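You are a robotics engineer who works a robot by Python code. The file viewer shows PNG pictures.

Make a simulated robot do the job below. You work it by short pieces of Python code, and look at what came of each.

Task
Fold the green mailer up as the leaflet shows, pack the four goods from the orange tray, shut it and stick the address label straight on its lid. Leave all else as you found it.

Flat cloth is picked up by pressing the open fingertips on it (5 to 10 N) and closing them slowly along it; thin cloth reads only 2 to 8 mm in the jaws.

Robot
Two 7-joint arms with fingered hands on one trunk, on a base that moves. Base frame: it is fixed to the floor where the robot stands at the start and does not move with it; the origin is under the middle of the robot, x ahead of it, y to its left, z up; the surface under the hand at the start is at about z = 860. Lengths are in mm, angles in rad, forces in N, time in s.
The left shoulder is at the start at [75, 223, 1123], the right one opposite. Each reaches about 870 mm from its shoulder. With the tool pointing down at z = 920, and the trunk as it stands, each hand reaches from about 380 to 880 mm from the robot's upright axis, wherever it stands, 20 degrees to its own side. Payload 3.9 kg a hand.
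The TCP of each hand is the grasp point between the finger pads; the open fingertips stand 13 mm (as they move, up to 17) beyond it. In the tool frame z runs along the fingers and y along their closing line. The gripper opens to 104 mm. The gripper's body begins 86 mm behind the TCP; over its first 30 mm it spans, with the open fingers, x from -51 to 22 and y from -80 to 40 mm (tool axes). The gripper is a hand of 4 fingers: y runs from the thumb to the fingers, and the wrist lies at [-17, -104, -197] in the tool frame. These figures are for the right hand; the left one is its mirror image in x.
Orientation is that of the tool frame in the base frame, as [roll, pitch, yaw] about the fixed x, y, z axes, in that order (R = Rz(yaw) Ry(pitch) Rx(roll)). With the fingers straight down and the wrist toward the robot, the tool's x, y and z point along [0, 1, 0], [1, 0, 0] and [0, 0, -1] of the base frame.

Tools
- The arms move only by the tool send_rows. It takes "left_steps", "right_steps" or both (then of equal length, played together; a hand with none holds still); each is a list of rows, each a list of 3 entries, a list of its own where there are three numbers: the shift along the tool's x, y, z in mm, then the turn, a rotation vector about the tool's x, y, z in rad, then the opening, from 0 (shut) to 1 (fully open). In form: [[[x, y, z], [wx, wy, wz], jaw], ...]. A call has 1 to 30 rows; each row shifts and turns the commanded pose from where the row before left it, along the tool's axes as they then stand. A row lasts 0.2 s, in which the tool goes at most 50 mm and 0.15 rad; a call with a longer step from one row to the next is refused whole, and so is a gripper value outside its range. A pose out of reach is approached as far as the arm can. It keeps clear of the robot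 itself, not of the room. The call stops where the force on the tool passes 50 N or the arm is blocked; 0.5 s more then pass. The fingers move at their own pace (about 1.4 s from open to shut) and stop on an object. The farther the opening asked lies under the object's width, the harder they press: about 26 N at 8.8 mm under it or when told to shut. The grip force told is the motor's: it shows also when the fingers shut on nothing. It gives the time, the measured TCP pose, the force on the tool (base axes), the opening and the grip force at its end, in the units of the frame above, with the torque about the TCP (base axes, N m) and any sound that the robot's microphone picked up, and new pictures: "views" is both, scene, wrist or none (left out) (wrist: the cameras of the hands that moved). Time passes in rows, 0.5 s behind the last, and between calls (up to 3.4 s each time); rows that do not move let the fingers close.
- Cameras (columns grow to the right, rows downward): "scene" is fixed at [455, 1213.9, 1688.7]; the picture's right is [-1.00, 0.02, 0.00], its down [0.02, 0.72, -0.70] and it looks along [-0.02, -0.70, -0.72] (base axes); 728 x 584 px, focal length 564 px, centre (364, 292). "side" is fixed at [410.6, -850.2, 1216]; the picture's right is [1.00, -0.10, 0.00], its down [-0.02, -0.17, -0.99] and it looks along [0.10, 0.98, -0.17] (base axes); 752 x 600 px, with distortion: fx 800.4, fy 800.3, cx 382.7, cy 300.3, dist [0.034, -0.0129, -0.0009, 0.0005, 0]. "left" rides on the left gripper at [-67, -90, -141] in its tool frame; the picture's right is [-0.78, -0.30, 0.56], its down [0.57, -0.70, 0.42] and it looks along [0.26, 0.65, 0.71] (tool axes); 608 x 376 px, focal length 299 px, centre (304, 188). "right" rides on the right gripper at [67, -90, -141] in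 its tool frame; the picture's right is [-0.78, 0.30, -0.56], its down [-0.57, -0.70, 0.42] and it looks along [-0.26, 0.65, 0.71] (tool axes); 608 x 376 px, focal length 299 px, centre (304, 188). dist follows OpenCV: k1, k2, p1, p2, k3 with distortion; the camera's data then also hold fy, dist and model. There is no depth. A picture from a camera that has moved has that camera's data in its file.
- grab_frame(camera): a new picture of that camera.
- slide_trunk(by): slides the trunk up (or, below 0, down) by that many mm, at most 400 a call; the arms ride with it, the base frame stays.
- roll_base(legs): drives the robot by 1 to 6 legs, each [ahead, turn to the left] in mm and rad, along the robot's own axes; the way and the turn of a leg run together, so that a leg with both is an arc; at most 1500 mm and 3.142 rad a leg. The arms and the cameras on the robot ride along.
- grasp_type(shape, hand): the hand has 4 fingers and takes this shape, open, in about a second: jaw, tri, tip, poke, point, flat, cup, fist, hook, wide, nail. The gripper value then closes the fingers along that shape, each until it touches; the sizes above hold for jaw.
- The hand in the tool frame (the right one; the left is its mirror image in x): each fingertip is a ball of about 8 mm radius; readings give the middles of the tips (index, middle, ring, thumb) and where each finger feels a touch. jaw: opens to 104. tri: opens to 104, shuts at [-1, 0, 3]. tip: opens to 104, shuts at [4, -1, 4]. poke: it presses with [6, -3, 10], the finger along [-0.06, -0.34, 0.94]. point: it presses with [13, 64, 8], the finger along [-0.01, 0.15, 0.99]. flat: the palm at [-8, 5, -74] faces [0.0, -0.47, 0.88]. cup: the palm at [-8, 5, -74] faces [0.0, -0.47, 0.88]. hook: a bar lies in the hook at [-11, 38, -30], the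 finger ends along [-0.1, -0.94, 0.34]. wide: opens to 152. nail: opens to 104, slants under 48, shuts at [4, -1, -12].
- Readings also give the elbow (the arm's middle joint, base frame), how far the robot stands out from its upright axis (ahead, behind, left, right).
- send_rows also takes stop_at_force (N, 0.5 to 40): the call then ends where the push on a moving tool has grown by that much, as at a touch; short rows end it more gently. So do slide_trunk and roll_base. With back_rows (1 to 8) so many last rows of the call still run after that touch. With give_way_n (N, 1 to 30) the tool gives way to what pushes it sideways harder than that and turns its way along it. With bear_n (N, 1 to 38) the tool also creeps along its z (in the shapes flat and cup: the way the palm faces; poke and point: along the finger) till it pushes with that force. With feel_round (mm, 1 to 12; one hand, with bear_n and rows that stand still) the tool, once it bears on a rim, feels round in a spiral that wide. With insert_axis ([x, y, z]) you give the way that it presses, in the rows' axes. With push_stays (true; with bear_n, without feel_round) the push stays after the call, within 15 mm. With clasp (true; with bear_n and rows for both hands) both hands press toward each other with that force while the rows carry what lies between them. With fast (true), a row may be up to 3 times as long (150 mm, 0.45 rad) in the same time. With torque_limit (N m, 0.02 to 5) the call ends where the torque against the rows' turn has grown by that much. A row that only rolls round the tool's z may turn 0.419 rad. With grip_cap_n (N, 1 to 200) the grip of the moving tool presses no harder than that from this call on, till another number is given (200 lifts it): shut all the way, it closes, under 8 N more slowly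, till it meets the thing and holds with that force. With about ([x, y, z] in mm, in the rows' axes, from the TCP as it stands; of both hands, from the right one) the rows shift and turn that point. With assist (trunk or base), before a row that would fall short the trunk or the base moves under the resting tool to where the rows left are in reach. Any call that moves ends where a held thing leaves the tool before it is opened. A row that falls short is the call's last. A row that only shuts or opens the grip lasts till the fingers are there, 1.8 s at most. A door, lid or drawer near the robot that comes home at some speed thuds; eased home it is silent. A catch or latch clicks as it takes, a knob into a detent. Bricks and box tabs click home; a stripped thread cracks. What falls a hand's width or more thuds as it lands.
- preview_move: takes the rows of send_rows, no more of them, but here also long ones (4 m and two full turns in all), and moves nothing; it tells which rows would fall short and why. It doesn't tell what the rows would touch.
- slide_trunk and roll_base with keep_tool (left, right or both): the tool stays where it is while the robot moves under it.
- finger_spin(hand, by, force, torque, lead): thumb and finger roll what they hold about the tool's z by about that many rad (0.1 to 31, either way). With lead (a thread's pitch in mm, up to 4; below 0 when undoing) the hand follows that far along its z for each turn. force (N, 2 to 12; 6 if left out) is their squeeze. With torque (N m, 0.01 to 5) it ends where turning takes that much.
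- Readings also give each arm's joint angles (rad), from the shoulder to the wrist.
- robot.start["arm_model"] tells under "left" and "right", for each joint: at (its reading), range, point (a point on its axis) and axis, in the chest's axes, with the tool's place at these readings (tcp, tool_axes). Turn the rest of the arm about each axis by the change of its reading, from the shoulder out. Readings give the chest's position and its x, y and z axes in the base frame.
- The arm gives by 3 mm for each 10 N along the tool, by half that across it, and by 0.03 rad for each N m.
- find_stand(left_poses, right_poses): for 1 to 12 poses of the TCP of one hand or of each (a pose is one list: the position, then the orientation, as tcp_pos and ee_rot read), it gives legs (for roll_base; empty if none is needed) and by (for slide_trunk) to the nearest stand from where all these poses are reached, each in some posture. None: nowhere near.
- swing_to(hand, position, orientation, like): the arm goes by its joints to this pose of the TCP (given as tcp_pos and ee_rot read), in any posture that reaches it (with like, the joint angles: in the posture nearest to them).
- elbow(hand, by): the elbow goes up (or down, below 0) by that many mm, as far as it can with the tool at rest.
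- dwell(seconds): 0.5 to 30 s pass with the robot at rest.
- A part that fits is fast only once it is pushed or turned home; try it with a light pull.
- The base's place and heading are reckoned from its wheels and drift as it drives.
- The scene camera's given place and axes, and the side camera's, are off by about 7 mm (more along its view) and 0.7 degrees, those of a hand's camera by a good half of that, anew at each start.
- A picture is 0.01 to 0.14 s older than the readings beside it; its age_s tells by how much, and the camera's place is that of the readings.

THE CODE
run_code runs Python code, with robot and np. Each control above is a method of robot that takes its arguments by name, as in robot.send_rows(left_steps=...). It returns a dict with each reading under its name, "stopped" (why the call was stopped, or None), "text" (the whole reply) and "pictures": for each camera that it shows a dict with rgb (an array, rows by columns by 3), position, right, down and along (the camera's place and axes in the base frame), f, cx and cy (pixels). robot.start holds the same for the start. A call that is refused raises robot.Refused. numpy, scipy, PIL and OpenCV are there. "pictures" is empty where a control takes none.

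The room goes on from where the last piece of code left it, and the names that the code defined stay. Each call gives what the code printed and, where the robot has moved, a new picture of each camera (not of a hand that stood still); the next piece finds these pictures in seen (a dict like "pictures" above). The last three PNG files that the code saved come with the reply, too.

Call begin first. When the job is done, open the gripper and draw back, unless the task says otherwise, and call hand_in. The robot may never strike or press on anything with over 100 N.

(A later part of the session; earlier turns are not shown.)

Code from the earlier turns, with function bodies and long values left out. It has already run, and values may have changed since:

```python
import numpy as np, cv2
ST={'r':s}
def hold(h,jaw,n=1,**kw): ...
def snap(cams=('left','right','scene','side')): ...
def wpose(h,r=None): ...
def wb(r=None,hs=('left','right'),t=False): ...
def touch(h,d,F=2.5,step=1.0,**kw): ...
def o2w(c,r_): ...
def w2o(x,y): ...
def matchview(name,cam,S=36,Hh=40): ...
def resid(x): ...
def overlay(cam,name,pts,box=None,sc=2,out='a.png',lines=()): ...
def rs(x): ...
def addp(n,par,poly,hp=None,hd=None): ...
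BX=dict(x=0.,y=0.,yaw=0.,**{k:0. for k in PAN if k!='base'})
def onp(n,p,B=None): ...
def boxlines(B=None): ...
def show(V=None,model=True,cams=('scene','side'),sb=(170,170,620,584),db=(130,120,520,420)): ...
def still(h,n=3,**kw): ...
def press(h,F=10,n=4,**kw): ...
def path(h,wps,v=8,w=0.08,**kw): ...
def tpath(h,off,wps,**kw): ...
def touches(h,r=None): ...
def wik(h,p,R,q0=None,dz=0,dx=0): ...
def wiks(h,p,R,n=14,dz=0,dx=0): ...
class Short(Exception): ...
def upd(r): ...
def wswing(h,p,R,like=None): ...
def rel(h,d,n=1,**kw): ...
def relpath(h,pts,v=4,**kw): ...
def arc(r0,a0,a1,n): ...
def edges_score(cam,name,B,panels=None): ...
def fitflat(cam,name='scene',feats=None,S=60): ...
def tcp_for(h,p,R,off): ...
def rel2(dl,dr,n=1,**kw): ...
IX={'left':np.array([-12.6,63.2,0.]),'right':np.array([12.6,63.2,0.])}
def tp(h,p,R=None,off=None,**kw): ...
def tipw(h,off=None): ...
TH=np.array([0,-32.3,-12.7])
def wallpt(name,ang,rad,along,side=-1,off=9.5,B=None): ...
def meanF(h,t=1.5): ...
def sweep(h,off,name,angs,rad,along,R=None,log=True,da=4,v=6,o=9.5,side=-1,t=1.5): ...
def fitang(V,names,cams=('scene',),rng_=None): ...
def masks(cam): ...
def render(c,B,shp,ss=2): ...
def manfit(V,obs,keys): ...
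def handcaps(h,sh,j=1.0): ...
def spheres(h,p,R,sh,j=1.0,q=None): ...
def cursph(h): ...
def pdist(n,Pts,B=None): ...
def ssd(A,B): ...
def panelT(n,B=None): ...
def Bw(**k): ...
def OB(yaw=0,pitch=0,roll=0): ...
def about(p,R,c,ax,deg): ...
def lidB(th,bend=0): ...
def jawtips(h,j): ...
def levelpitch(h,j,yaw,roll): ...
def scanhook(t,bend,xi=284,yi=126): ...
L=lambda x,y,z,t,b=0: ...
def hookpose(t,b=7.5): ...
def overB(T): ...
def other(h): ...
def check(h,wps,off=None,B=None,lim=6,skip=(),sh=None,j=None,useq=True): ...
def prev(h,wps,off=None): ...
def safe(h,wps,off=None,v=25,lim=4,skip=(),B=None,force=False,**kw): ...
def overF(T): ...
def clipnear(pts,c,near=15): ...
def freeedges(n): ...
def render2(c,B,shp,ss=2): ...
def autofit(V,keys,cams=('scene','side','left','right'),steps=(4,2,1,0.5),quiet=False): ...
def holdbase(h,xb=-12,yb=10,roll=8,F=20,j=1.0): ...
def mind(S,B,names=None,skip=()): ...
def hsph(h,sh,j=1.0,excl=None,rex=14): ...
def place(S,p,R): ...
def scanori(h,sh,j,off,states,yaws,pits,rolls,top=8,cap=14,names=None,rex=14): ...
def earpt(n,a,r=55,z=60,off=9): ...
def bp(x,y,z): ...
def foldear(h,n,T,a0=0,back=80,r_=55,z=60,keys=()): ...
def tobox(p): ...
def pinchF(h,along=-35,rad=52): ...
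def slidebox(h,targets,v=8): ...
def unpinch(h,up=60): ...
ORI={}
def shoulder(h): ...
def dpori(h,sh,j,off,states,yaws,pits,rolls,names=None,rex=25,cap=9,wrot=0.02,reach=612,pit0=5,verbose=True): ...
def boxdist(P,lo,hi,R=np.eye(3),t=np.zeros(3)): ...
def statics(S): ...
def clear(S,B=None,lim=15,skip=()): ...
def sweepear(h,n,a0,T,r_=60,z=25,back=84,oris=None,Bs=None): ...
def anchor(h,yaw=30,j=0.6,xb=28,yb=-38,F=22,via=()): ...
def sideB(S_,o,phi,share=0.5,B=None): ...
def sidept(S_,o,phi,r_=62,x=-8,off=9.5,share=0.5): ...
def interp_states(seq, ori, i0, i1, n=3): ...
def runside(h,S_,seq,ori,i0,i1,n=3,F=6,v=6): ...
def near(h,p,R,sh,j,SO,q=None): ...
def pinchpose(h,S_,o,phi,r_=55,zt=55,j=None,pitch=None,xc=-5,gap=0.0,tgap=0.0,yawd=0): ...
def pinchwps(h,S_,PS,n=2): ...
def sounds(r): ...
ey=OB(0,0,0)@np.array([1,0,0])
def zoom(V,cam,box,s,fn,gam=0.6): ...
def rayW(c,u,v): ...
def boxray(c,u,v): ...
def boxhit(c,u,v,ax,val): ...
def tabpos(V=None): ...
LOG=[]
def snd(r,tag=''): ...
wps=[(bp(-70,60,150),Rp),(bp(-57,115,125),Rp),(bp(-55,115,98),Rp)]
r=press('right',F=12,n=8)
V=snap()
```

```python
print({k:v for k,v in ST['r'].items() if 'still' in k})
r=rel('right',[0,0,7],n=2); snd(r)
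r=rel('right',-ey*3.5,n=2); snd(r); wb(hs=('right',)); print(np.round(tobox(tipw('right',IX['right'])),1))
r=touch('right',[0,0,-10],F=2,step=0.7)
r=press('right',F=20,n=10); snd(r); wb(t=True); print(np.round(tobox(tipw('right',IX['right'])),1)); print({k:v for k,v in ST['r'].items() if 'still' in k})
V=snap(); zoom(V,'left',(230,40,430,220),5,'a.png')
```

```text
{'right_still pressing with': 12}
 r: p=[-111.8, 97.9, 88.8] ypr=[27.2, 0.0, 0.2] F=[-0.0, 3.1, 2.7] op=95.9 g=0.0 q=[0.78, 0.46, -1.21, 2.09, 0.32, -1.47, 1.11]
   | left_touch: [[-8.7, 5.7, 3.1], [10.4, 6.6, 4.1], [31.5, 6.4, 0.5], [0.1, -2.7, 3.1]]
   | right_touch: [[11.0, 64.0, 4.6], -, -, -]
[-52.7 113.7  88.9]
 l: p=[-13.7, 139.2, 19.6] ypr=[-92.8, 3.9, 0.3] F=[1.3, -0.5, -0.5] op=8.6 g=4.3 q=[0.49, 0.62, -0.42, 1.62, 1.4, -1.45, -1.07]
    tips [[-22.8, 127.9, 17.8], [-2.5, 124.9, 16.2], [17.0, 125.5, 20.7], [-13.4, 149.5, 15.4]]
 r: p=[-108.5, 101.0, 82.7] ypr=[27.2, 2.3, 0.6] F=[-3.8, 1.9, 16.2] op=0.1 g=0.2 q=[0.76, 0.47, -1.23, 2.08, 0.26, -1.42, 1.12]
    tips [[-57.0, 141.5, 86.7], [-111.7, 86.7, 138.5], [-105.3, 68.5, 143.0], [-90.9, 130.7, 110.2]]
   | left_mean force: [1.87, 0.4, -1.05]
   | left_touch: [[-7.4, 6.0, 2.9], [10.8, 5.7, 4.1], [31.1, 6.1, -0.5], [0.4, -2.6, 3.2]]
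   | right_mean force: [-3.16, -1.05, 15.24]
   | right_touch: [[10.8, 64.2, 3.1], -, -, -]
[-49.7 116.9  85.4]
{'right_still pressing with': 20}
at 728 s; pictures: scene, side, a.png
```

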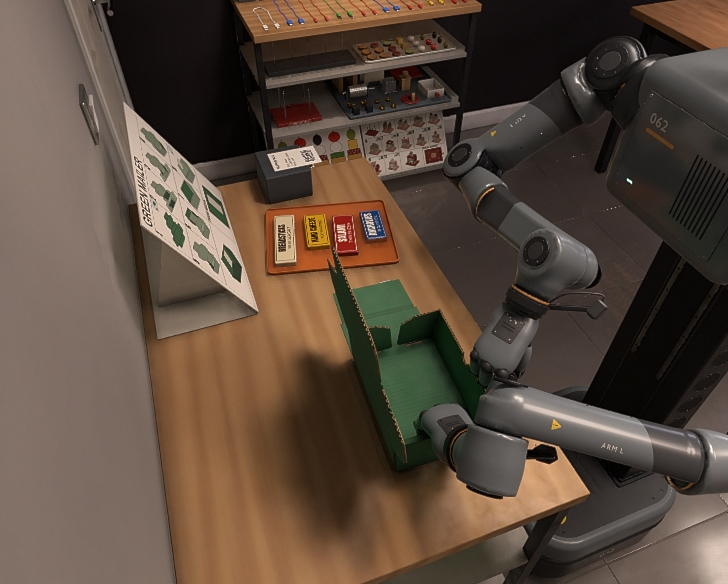

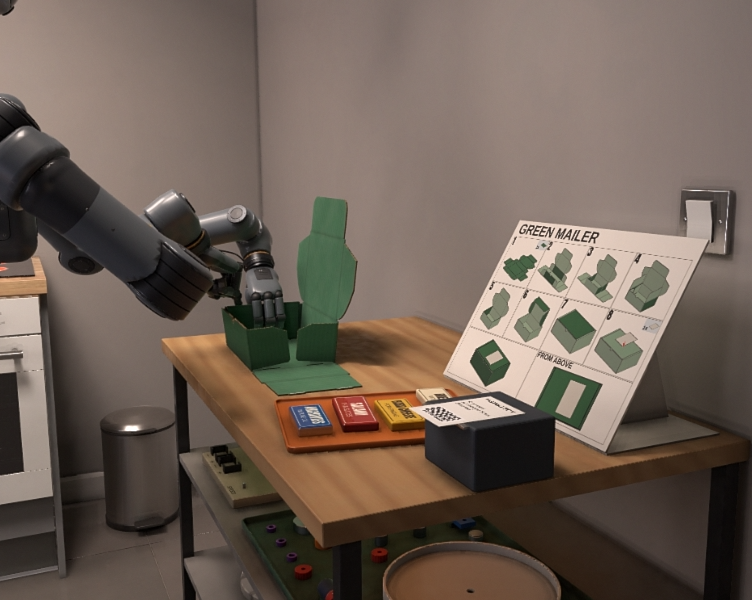

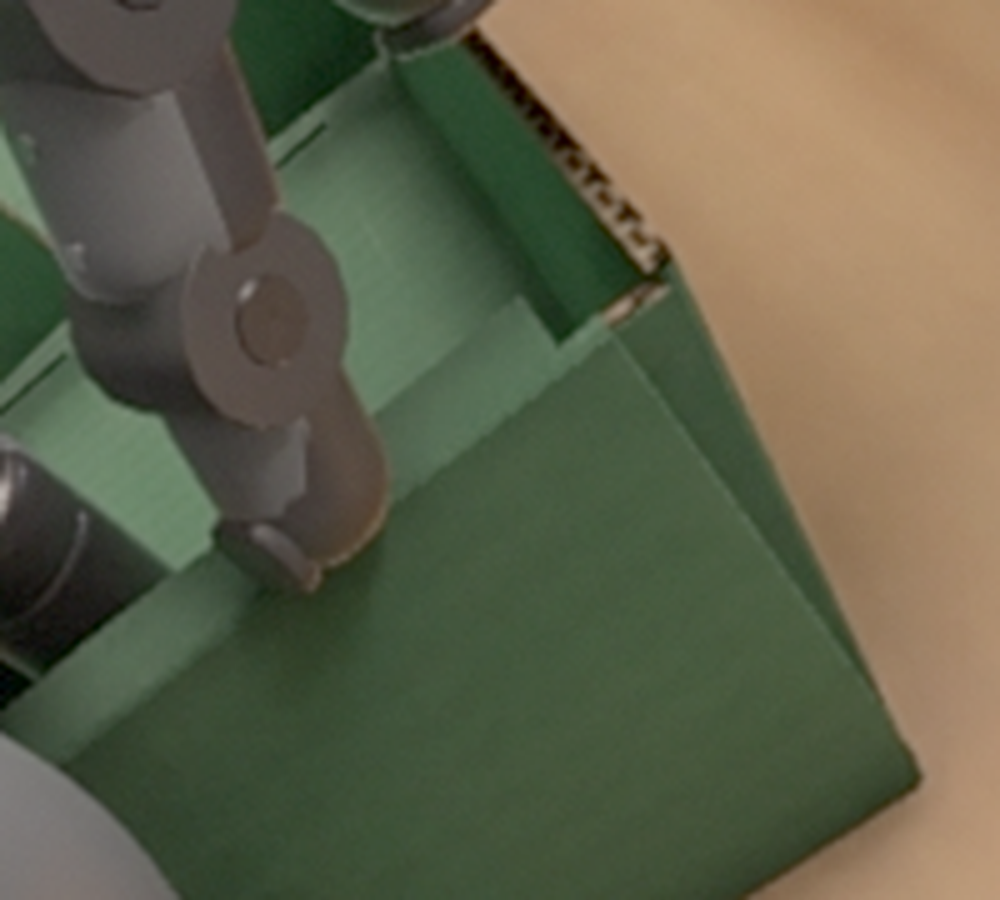

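```python
_KNOWN=('stopped','text','t','trunk travel left (down, up)','robot x, y, heading','stands out','chest position','chest axes','pictures')
if 'upd0' not in globals(): upd0=upd
def upd(r,*a,**k):
    ks=[q for q in r.keys() if not q.startswith(('left','right','stopped')) and q not in _KNOWN]
    if ks: print('   ## NOTE',{q:r[q] for q in ks})
    ln=[l for l in r['text'].split('\n') if any(w in l.lower() for w in ('sound','click','heard','thud','crack','microphone'))]
    if ln: print('   ## SOUND',ln); LOG.append((r.get('t'),ln))
    return upd0(r,*a,**k)
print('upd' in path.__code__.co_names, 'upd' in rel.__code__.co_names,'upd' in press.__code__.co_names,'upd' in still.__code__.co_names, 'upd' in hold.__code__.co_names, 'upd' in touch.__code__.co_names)
r=rel('right',[0,0,14],n=3); r=still('right',2); wb(hs=('right',)); print(np.round(tobox(tipw('right',IX['right'])),1))
r=tpath('right',IX['right'],[(bp(-52,110.5,94),OB(30,-4,0))],v=3); r=still('right',2); print(np.round(tobox(tipw('right',IX['right'])),1))
V=snap(); zoom(V,'left',(230,40,430,220),5,'b.png')
r=touch('right',[0,0,-16],F=12,step=0.6); r=still('right',3); wb(t=True); print(np.round(tobox(tipw('right',IX['right'])),1))
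V=snap(); zoom(V,'left',(230,40,430,220),5,'a.png')
```

```text
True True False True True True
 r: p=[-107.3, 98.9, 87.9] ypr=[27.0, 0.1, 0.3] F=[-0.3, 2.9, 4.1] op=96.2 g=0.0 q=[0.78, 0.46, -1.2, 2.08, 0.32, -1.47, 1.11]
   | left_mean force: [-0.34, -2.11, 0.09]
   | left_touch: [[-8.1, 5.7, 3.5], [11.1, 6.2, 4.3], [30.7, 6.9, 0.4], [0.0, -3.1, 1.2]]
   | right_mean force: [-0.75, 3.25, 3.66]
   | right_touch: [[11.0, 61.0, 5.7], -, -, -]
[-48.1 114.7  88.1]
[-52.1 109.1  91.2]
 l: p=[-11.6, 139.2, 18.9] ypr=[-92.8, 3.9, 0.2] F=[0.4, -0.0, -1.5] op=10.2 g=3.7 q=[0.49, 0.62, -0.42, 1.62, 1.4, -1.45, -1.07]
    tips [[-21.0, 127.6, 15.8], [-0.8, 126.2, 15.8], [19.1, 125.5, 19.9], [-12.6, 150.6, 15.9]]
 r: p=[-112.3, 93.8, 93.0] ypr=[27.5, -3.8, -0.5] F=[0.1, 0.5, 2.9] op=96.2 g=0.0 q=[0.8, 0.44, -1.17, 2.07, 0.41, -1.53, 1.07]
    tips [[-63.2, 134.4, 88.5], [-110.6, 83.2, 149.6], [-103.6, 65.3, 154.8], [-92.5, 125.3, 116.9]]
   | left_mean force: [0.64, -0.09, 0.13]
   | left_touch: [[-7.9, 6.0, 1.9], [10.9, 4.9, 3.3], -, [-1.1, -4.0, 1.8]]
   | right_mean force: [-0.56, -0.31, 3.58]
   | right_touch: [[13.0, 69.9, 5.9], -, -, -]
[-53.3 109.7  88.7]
at 737 s; pictures: scene, right, side, b.png, a.png
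```

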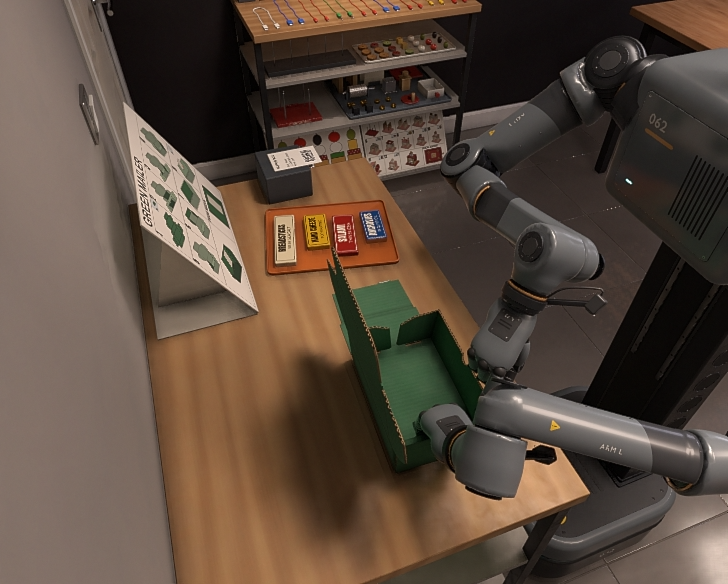

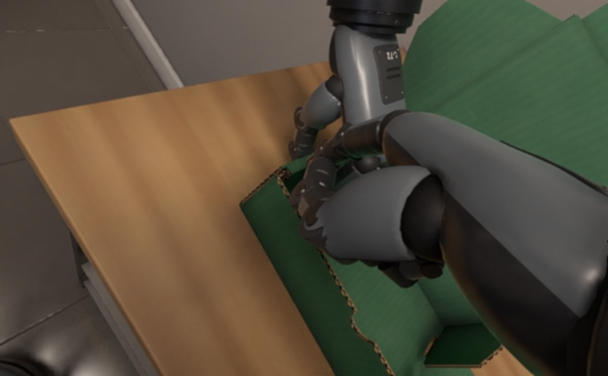

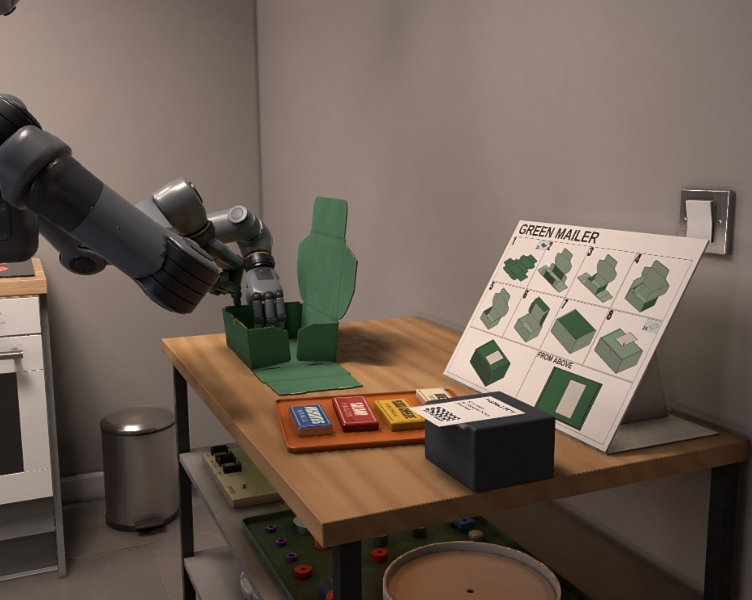

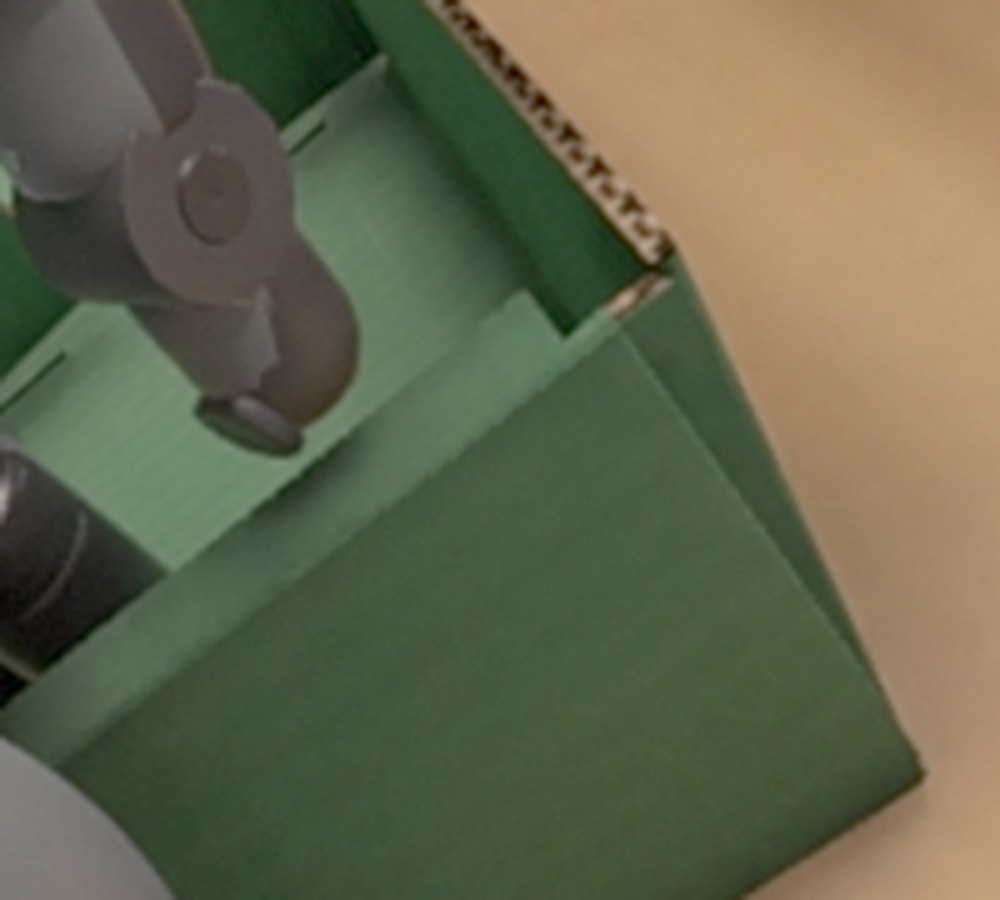

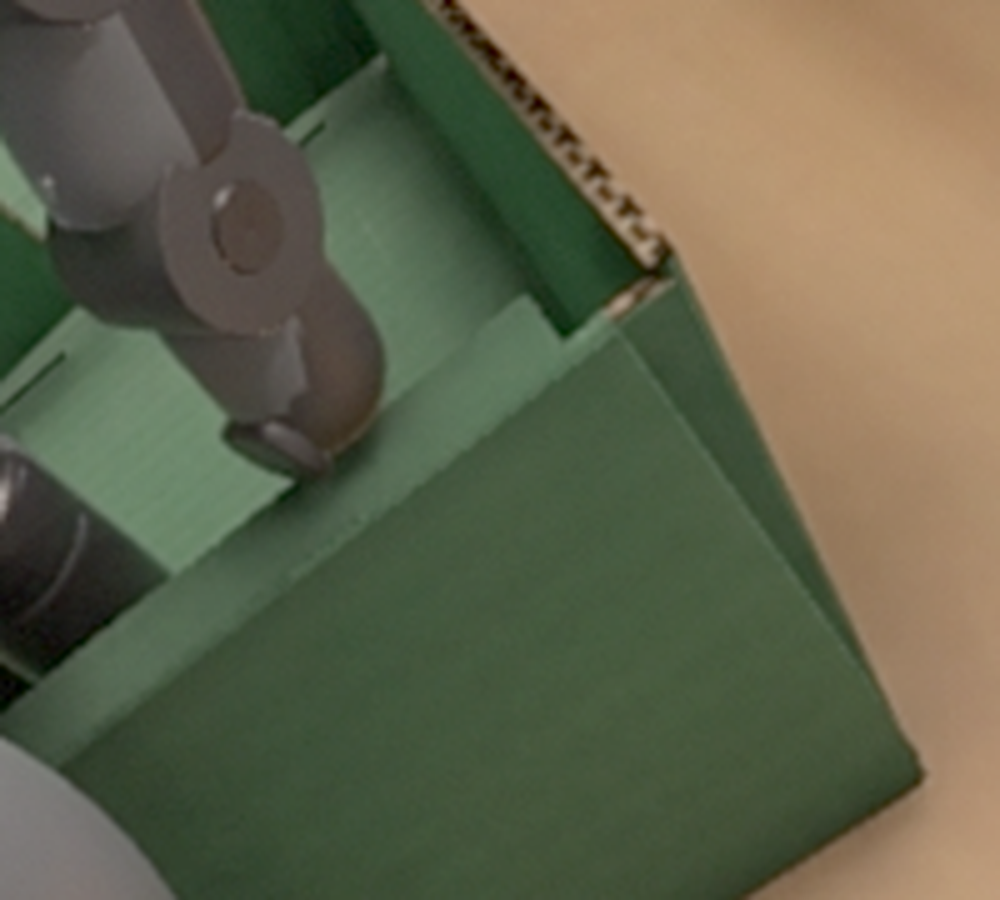

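```python
r=rel('right',ey*1.5+np.array([0,0,1.0]),n=2)
for k in range(4):
    r=rel('right',[0,0,-2.2],n=3); r=still('right',3)
    print(np.round(meanF('right'),1),np.round(tobox(tipw('right',IX['right'])),1), ST['r']['left_opening'], ST['r'].get('right_touch'))
V=snap(); zoom(V,'left',(230,40,430,220),5,'a.png')
```

```text
[-0.7 -1.5  5.5] [-53.5 110.5  89.3] 9.9 [[13.1, 69.0, 5.8], None, None, None]
[-0.9 -1.7  7.3] [-53.5 110.8  89. ] 9.7 [[12.7, 68.6, 5.8], None, None, None]
[-1.  -2.  10.4] [-52.6 110.6  88.2] 8.6 [[13.5, 68.8, 5.9], None, None, None]
   ## NOTE {'heard': 'click, click'}
   ## SOUND ['heard: click, click']
[-1.3 -2.4 12.3] [-51.5 111.7  88.5] 8.0 [[12.1, 69.4, 4.9], None, None, None]
at 751 s; pictures: scene, side, a.png
```

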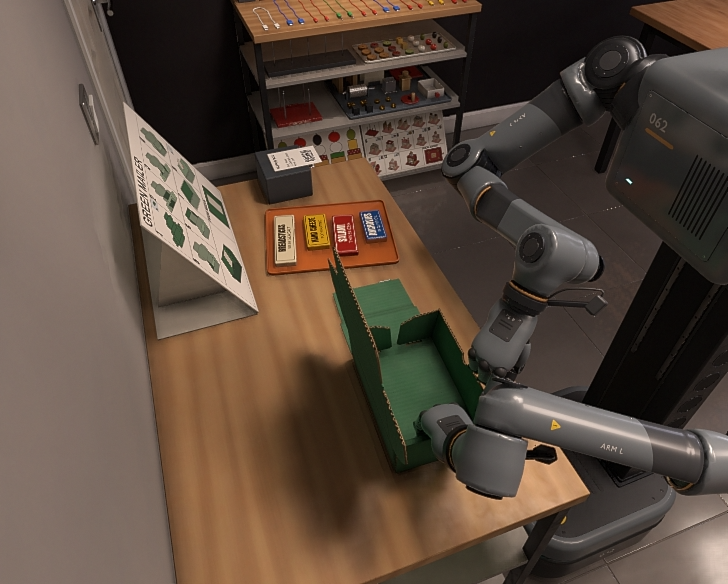

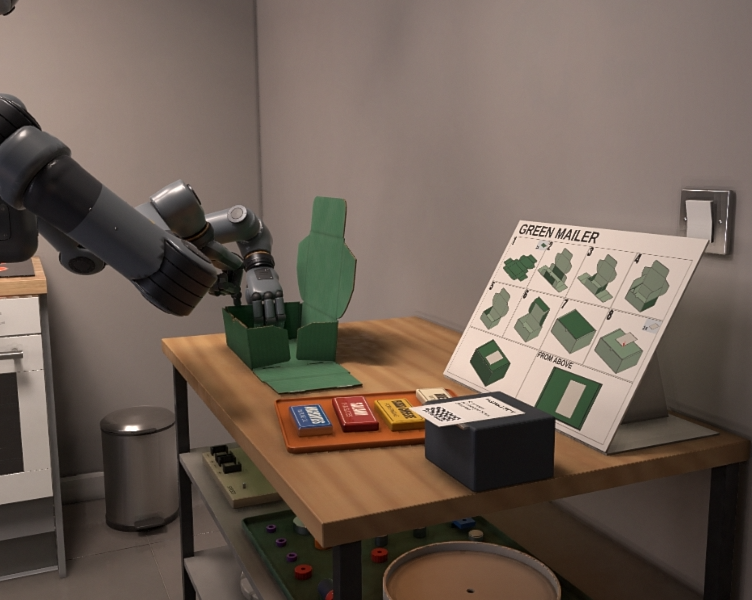

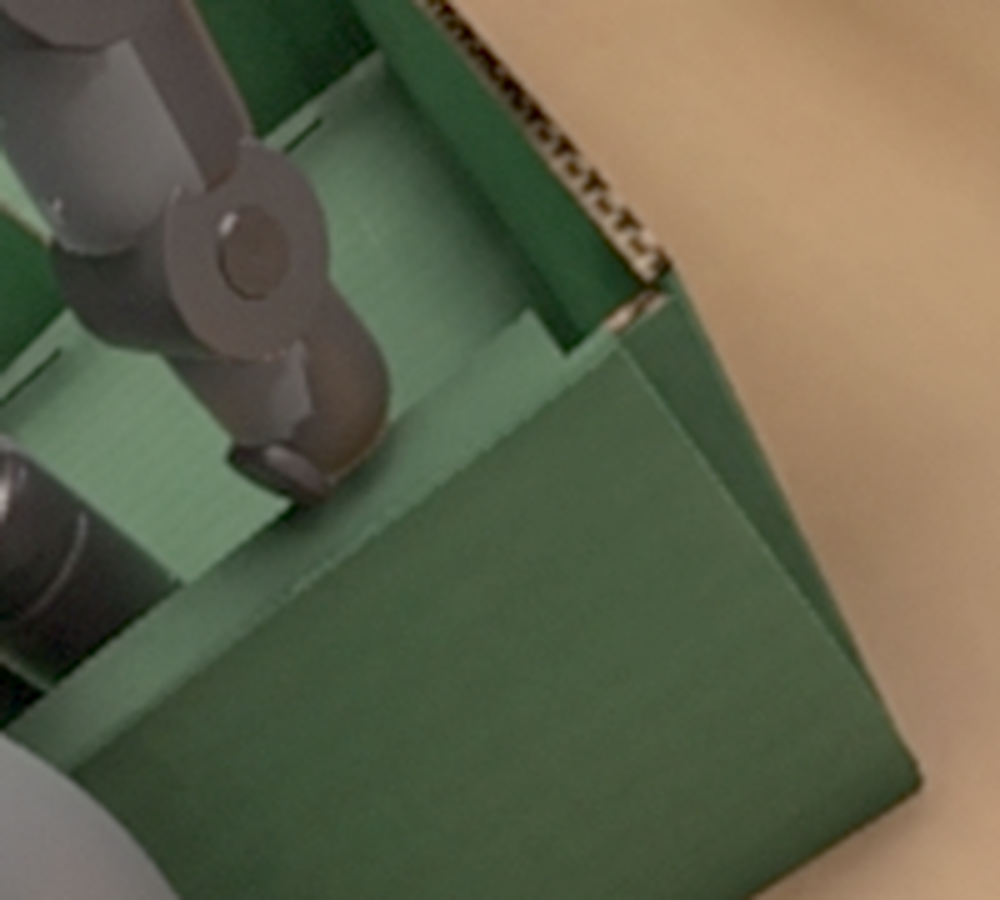

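```python
r=rel('right',[0,0,22],n=4)
r=safe('right',[(bp(-80,40,150),OB(30,0,0))],IX['right'],v=15,lim=2)
r=hold('left',0.25,n=3,grip_cap_n=200); r=still('left',2); wb(hs=('left',),t=True)
p,R=wpose('left')
r=path('left',[(p+np.array([0,0,50.]),R,0.3),(p+np.array([0,0,110.]),R,0.3)],v=12,stop_at_force=5); print(r['stopped'])
wb()
V=snap()
BX['F']=87;BX['B']=87
autofit(V,['x','y','yaw','F','B','lid','eFR','eBR'],steps=(2,1,0.5))
show(V,cams=('scene','side','hands'))
```

```text
check right: other arm 23, ik 0.001, margin 0.09, q_end [0.69, 0.66, -1.05, 2.42, 0.42, -1.62, 1.06] {}
 l: p=[-13.9, 138.4, 18.8] ypr=[-92.7, 3.9, 0.2] F=[0.6, -0.5, 0.4] op=24.7 g=0.0 q=[0.48, 0.62, -0.42, 1.63, 1.4, -1.45, -1.06]
    tips [[-23.9, 118.8, 16.3], [-4.2, 116.0, 15.9], [16.3, 115.9, 19.7], [-13.2, 159.6, 14.1]]
   | left_mean force: [-0.04, -0.22, 0.26]
   | right_mean force: [0.24, 0.2, 0.31]
None
 l: p=[-14.5, 139.7, 128.1] ypr=[-92.7, 3.9, 0.2] F=[-0.6, -0.1, -0.1] op=31.4 g=0.1 q=[0.58, 0.69, -0.32, 1.78, 1.51, -1.59, -0.88]
 r: p=[-140.8, 24.3, 148.2] ypr=[27.4, 0.0, 0.1] F=[0.9, 0.4, 0.9] op=96.1 g=0.2 q=[0.69, 0.66, -1.05, 2.42, 0.42, -1.61, 1.05]
{'x': -10.0, 'y': 19.5, 'yaw': -3.0, 'F': 85.0, 'B': 86.5, 'lid': -3.0, 'eFR': 98.5, 'eBR': 97.6} -41981
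at 762 s; pictures: scene, right, left, side, a.png, b.png, c.png
```

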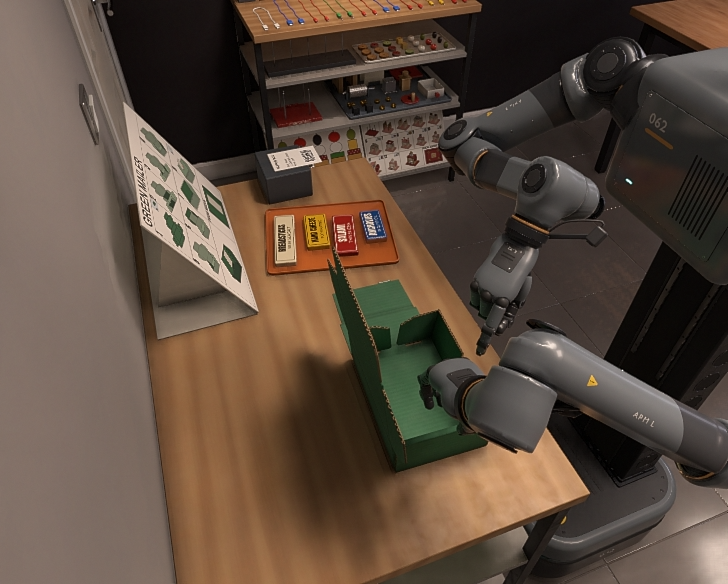

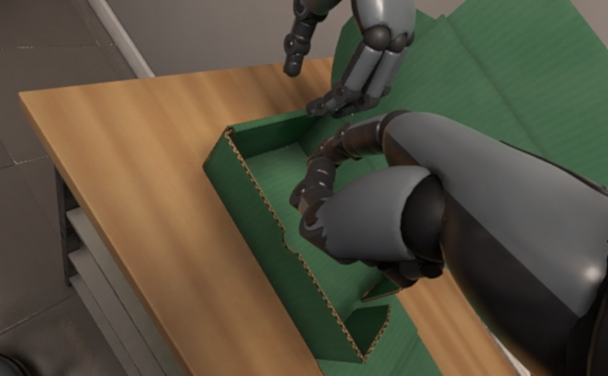

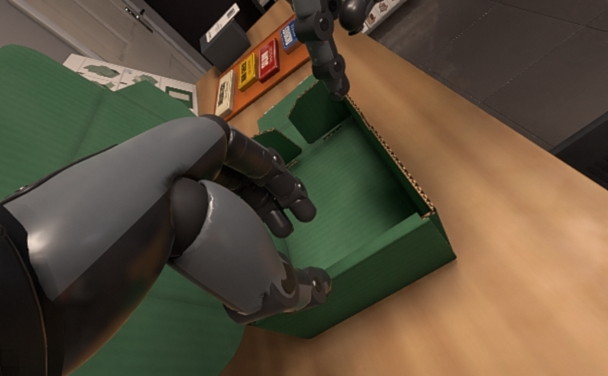

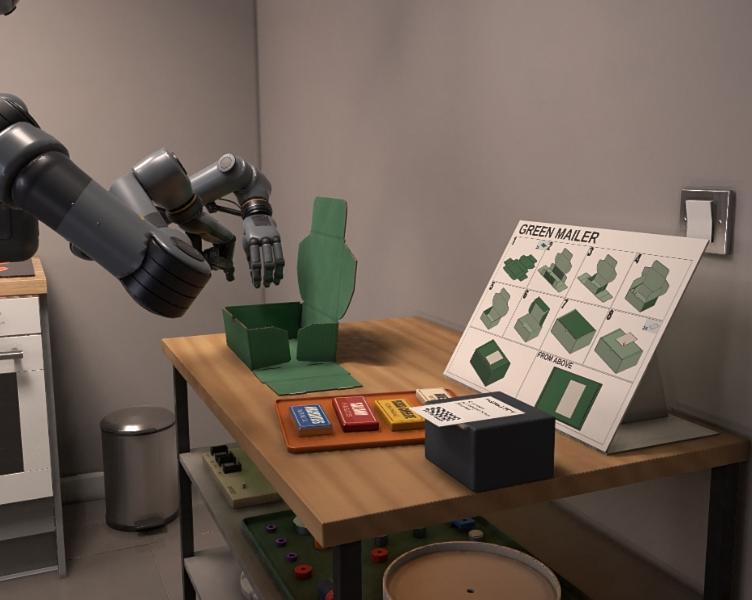

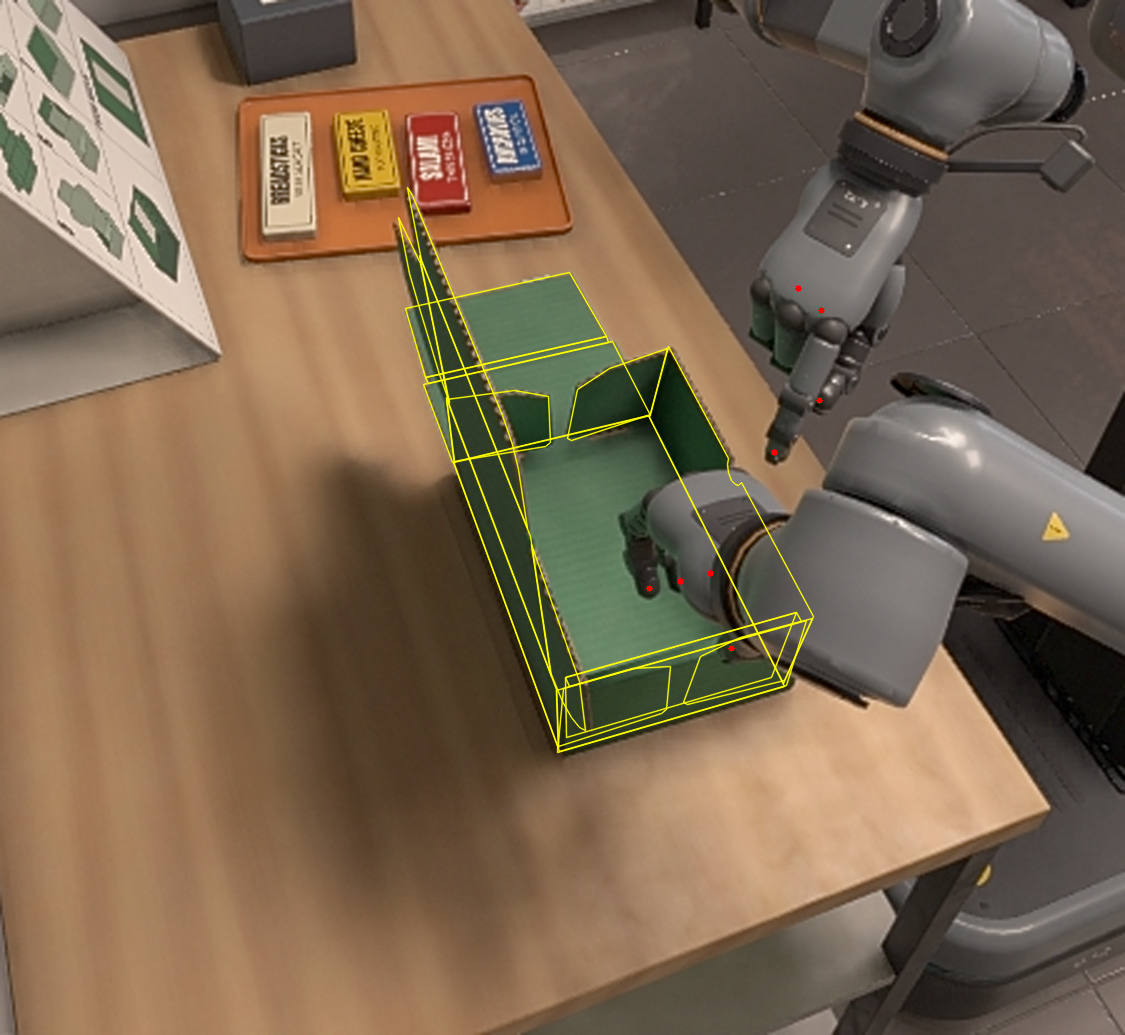

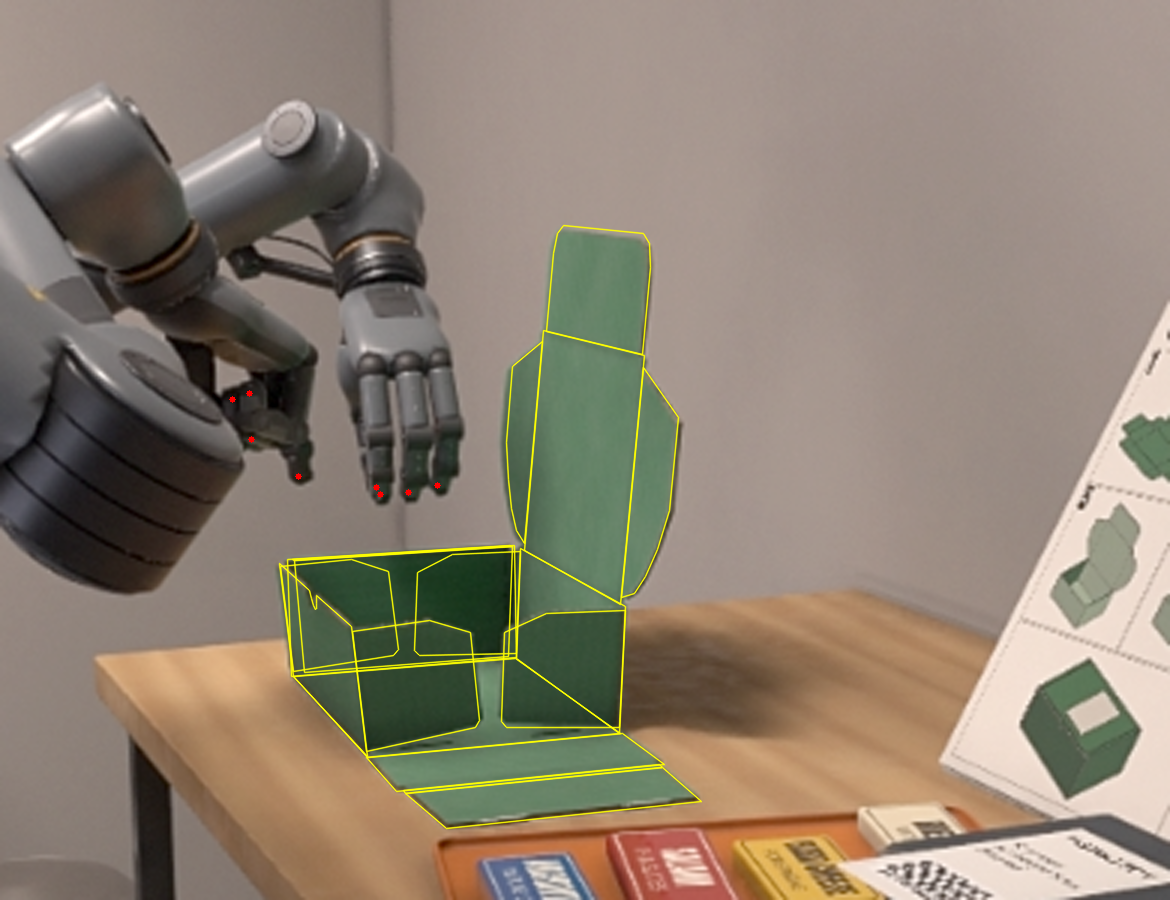

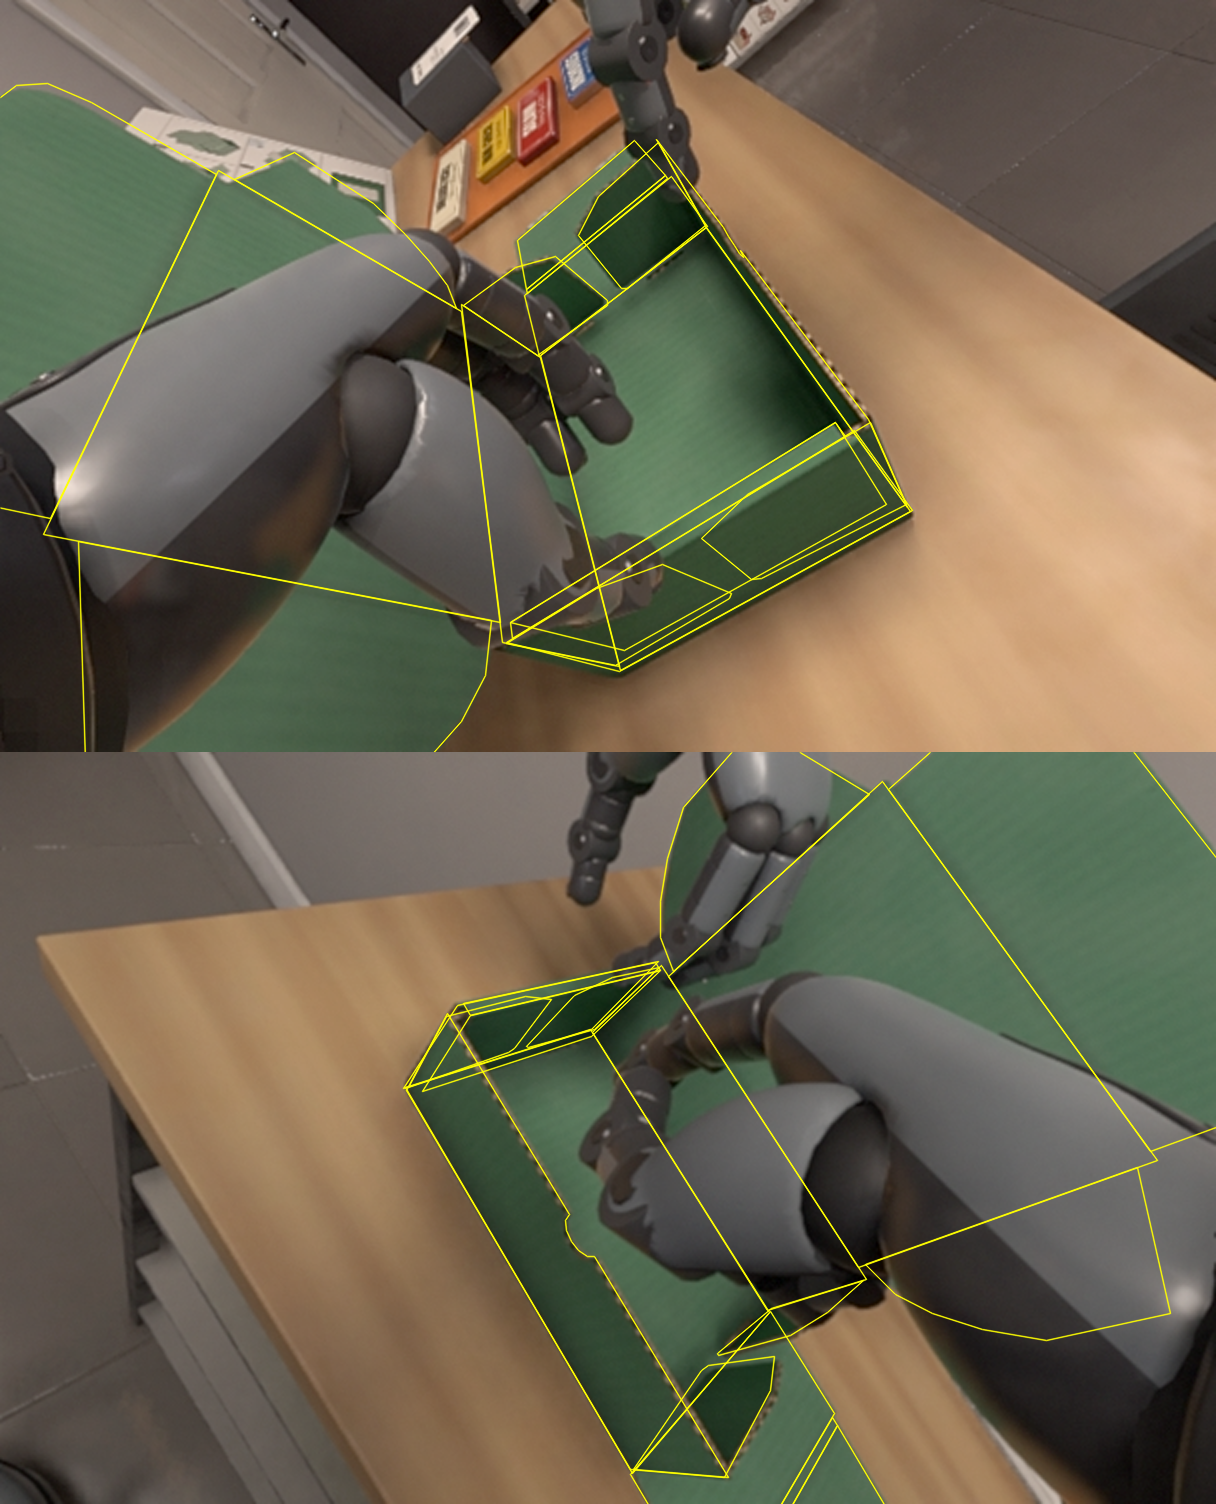

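```python
print(ORI.keys(), ORI.get('R'))
for pit in (5,10,15,20,25,30,35,40):
    for rol in (0,-10):
        R=OB(90,pit,rol); tip=np.array([0,0,0.]); p=tip-R@TH
        S=np.array(spheres('right',p,R,'nail',0.45))
        k=np.argmin(S[:,2]-S[:,3])
        print(pit,rol,round((S[:,2]-S[:,3]).min(),1),np.round(S[k]),end=' | ')
    print()
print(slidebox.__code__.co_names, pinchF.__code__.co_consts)
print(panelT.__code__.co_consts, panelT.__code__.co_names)
```

```text
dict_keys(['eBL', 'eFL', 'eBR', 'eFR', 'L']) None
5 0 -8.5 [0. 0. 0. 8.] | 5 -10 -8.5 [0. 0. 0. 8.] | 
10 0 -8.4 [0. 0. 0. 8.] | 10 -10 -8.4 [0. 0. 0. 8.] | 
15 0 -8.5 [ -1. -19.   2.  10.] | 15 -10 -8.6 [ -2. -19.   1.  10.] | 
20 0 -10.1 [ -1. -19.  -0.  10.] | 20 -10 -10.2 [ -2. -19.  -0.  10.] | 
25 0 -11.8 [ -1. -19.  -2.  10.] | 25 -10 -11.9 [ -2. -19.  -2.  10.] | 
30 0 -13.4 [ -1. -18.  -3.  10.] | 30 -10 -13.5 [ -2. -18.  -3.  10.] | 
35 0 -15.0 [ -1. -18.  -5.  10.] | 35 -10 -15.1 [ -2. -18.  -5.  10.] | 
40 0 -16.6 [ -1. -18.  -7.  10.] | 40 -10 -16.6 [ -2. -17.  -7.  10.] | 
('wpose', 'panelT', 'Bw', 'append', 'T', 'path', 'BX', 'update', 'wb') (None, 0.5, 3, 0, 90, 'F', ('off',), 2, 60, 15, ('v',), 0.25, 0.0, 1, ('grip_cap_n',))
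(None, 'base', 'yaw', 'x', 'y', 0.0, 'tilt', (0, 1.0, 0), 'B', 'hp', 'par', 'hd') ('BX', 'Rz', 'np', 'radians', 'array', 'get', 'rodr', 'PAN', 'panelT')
at 762 s; pictures: none, as the robot has not moved
```

```python
BX['y']=20.5
r=safe('left',[(bp(-8,116,125),OB(-90,5,0),0.3),(bp(-8,116,52),OB(-90,5,0),0.3)],v=10,lim=2,skip=('eFL','eBL'),stop_at_force=5); print(r['stopped'])
r=hold('left',0.0,n=5,grip_cap_n=18); wb(hs=('left',),t=True)
p,R=wpose('left')
r=rel('left',[0,50,0],n=8,stop_at_force=6); print(r['stopped']); r=still('left',2); wb(hs=('left',))
BX['y']+=50
V=snap(); autofit(V,['x','y','yaw'],steps=(2,1,0.5)); show(V,cams=('scene','side'))
```

```text
check left: other arm 58, ik 0.001, margin 0.42, q_end [0.51, 0.64, -0.39, 1.67, 1.44, -1.49, -1.02] {}
None
 l: p=[-11.7, 137.5, 54.0] ypr=[-93.3, 4.9, -0.1] F=[-0.2, -0.0, 0.0] op=3.9 g=17.6 q=[0.52, 0.64, -0.39, 1.67, 1.45, -1.5, -1.02]
    tips [[-19.2, 131.9, 50.3], [-1.4, 130.1, 51.7], [17.9, 128.7, 52.6], [-11.2, 151.5, 49.9]]
   | left_mean force: [0.08, -0.16, 0.21]
   | left_touch: [[-7.3, 1.1, 3.4], [11.1, 2.0, 2.6], [29.4, 1.1, 0.2], [0.1, -7.7, 2.4]]
   | right_mean force: [-0.07, -0.04, -0.03]
None
 l: p=[-10.6, 185.6, 53.6] ypr=[-93.3, 4.9, -0.1] F=[-0.3, -0.8, 2.6] op=3.1 g=18.1 q=[0.49, 0.7, -0.32, 1.63, 1.51, -1.54, -1.1]
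   | left_mean force: [0.23, -0.59, 2.79]
   | left_touch: [[-7.5, 1.0, 3.9], [11.3, 1.0, 2.9], [30.2, -0.1, -0.4], [-0.3, -7.8, 2.8]]
   | right_mean force: [0.11, -0.04, 0.02]
{'x': -5.0, 'y': 72.0, 'yaw': -0.3} -45908
at 770 s; pictures: scene, left, side, a.png, b.png
```

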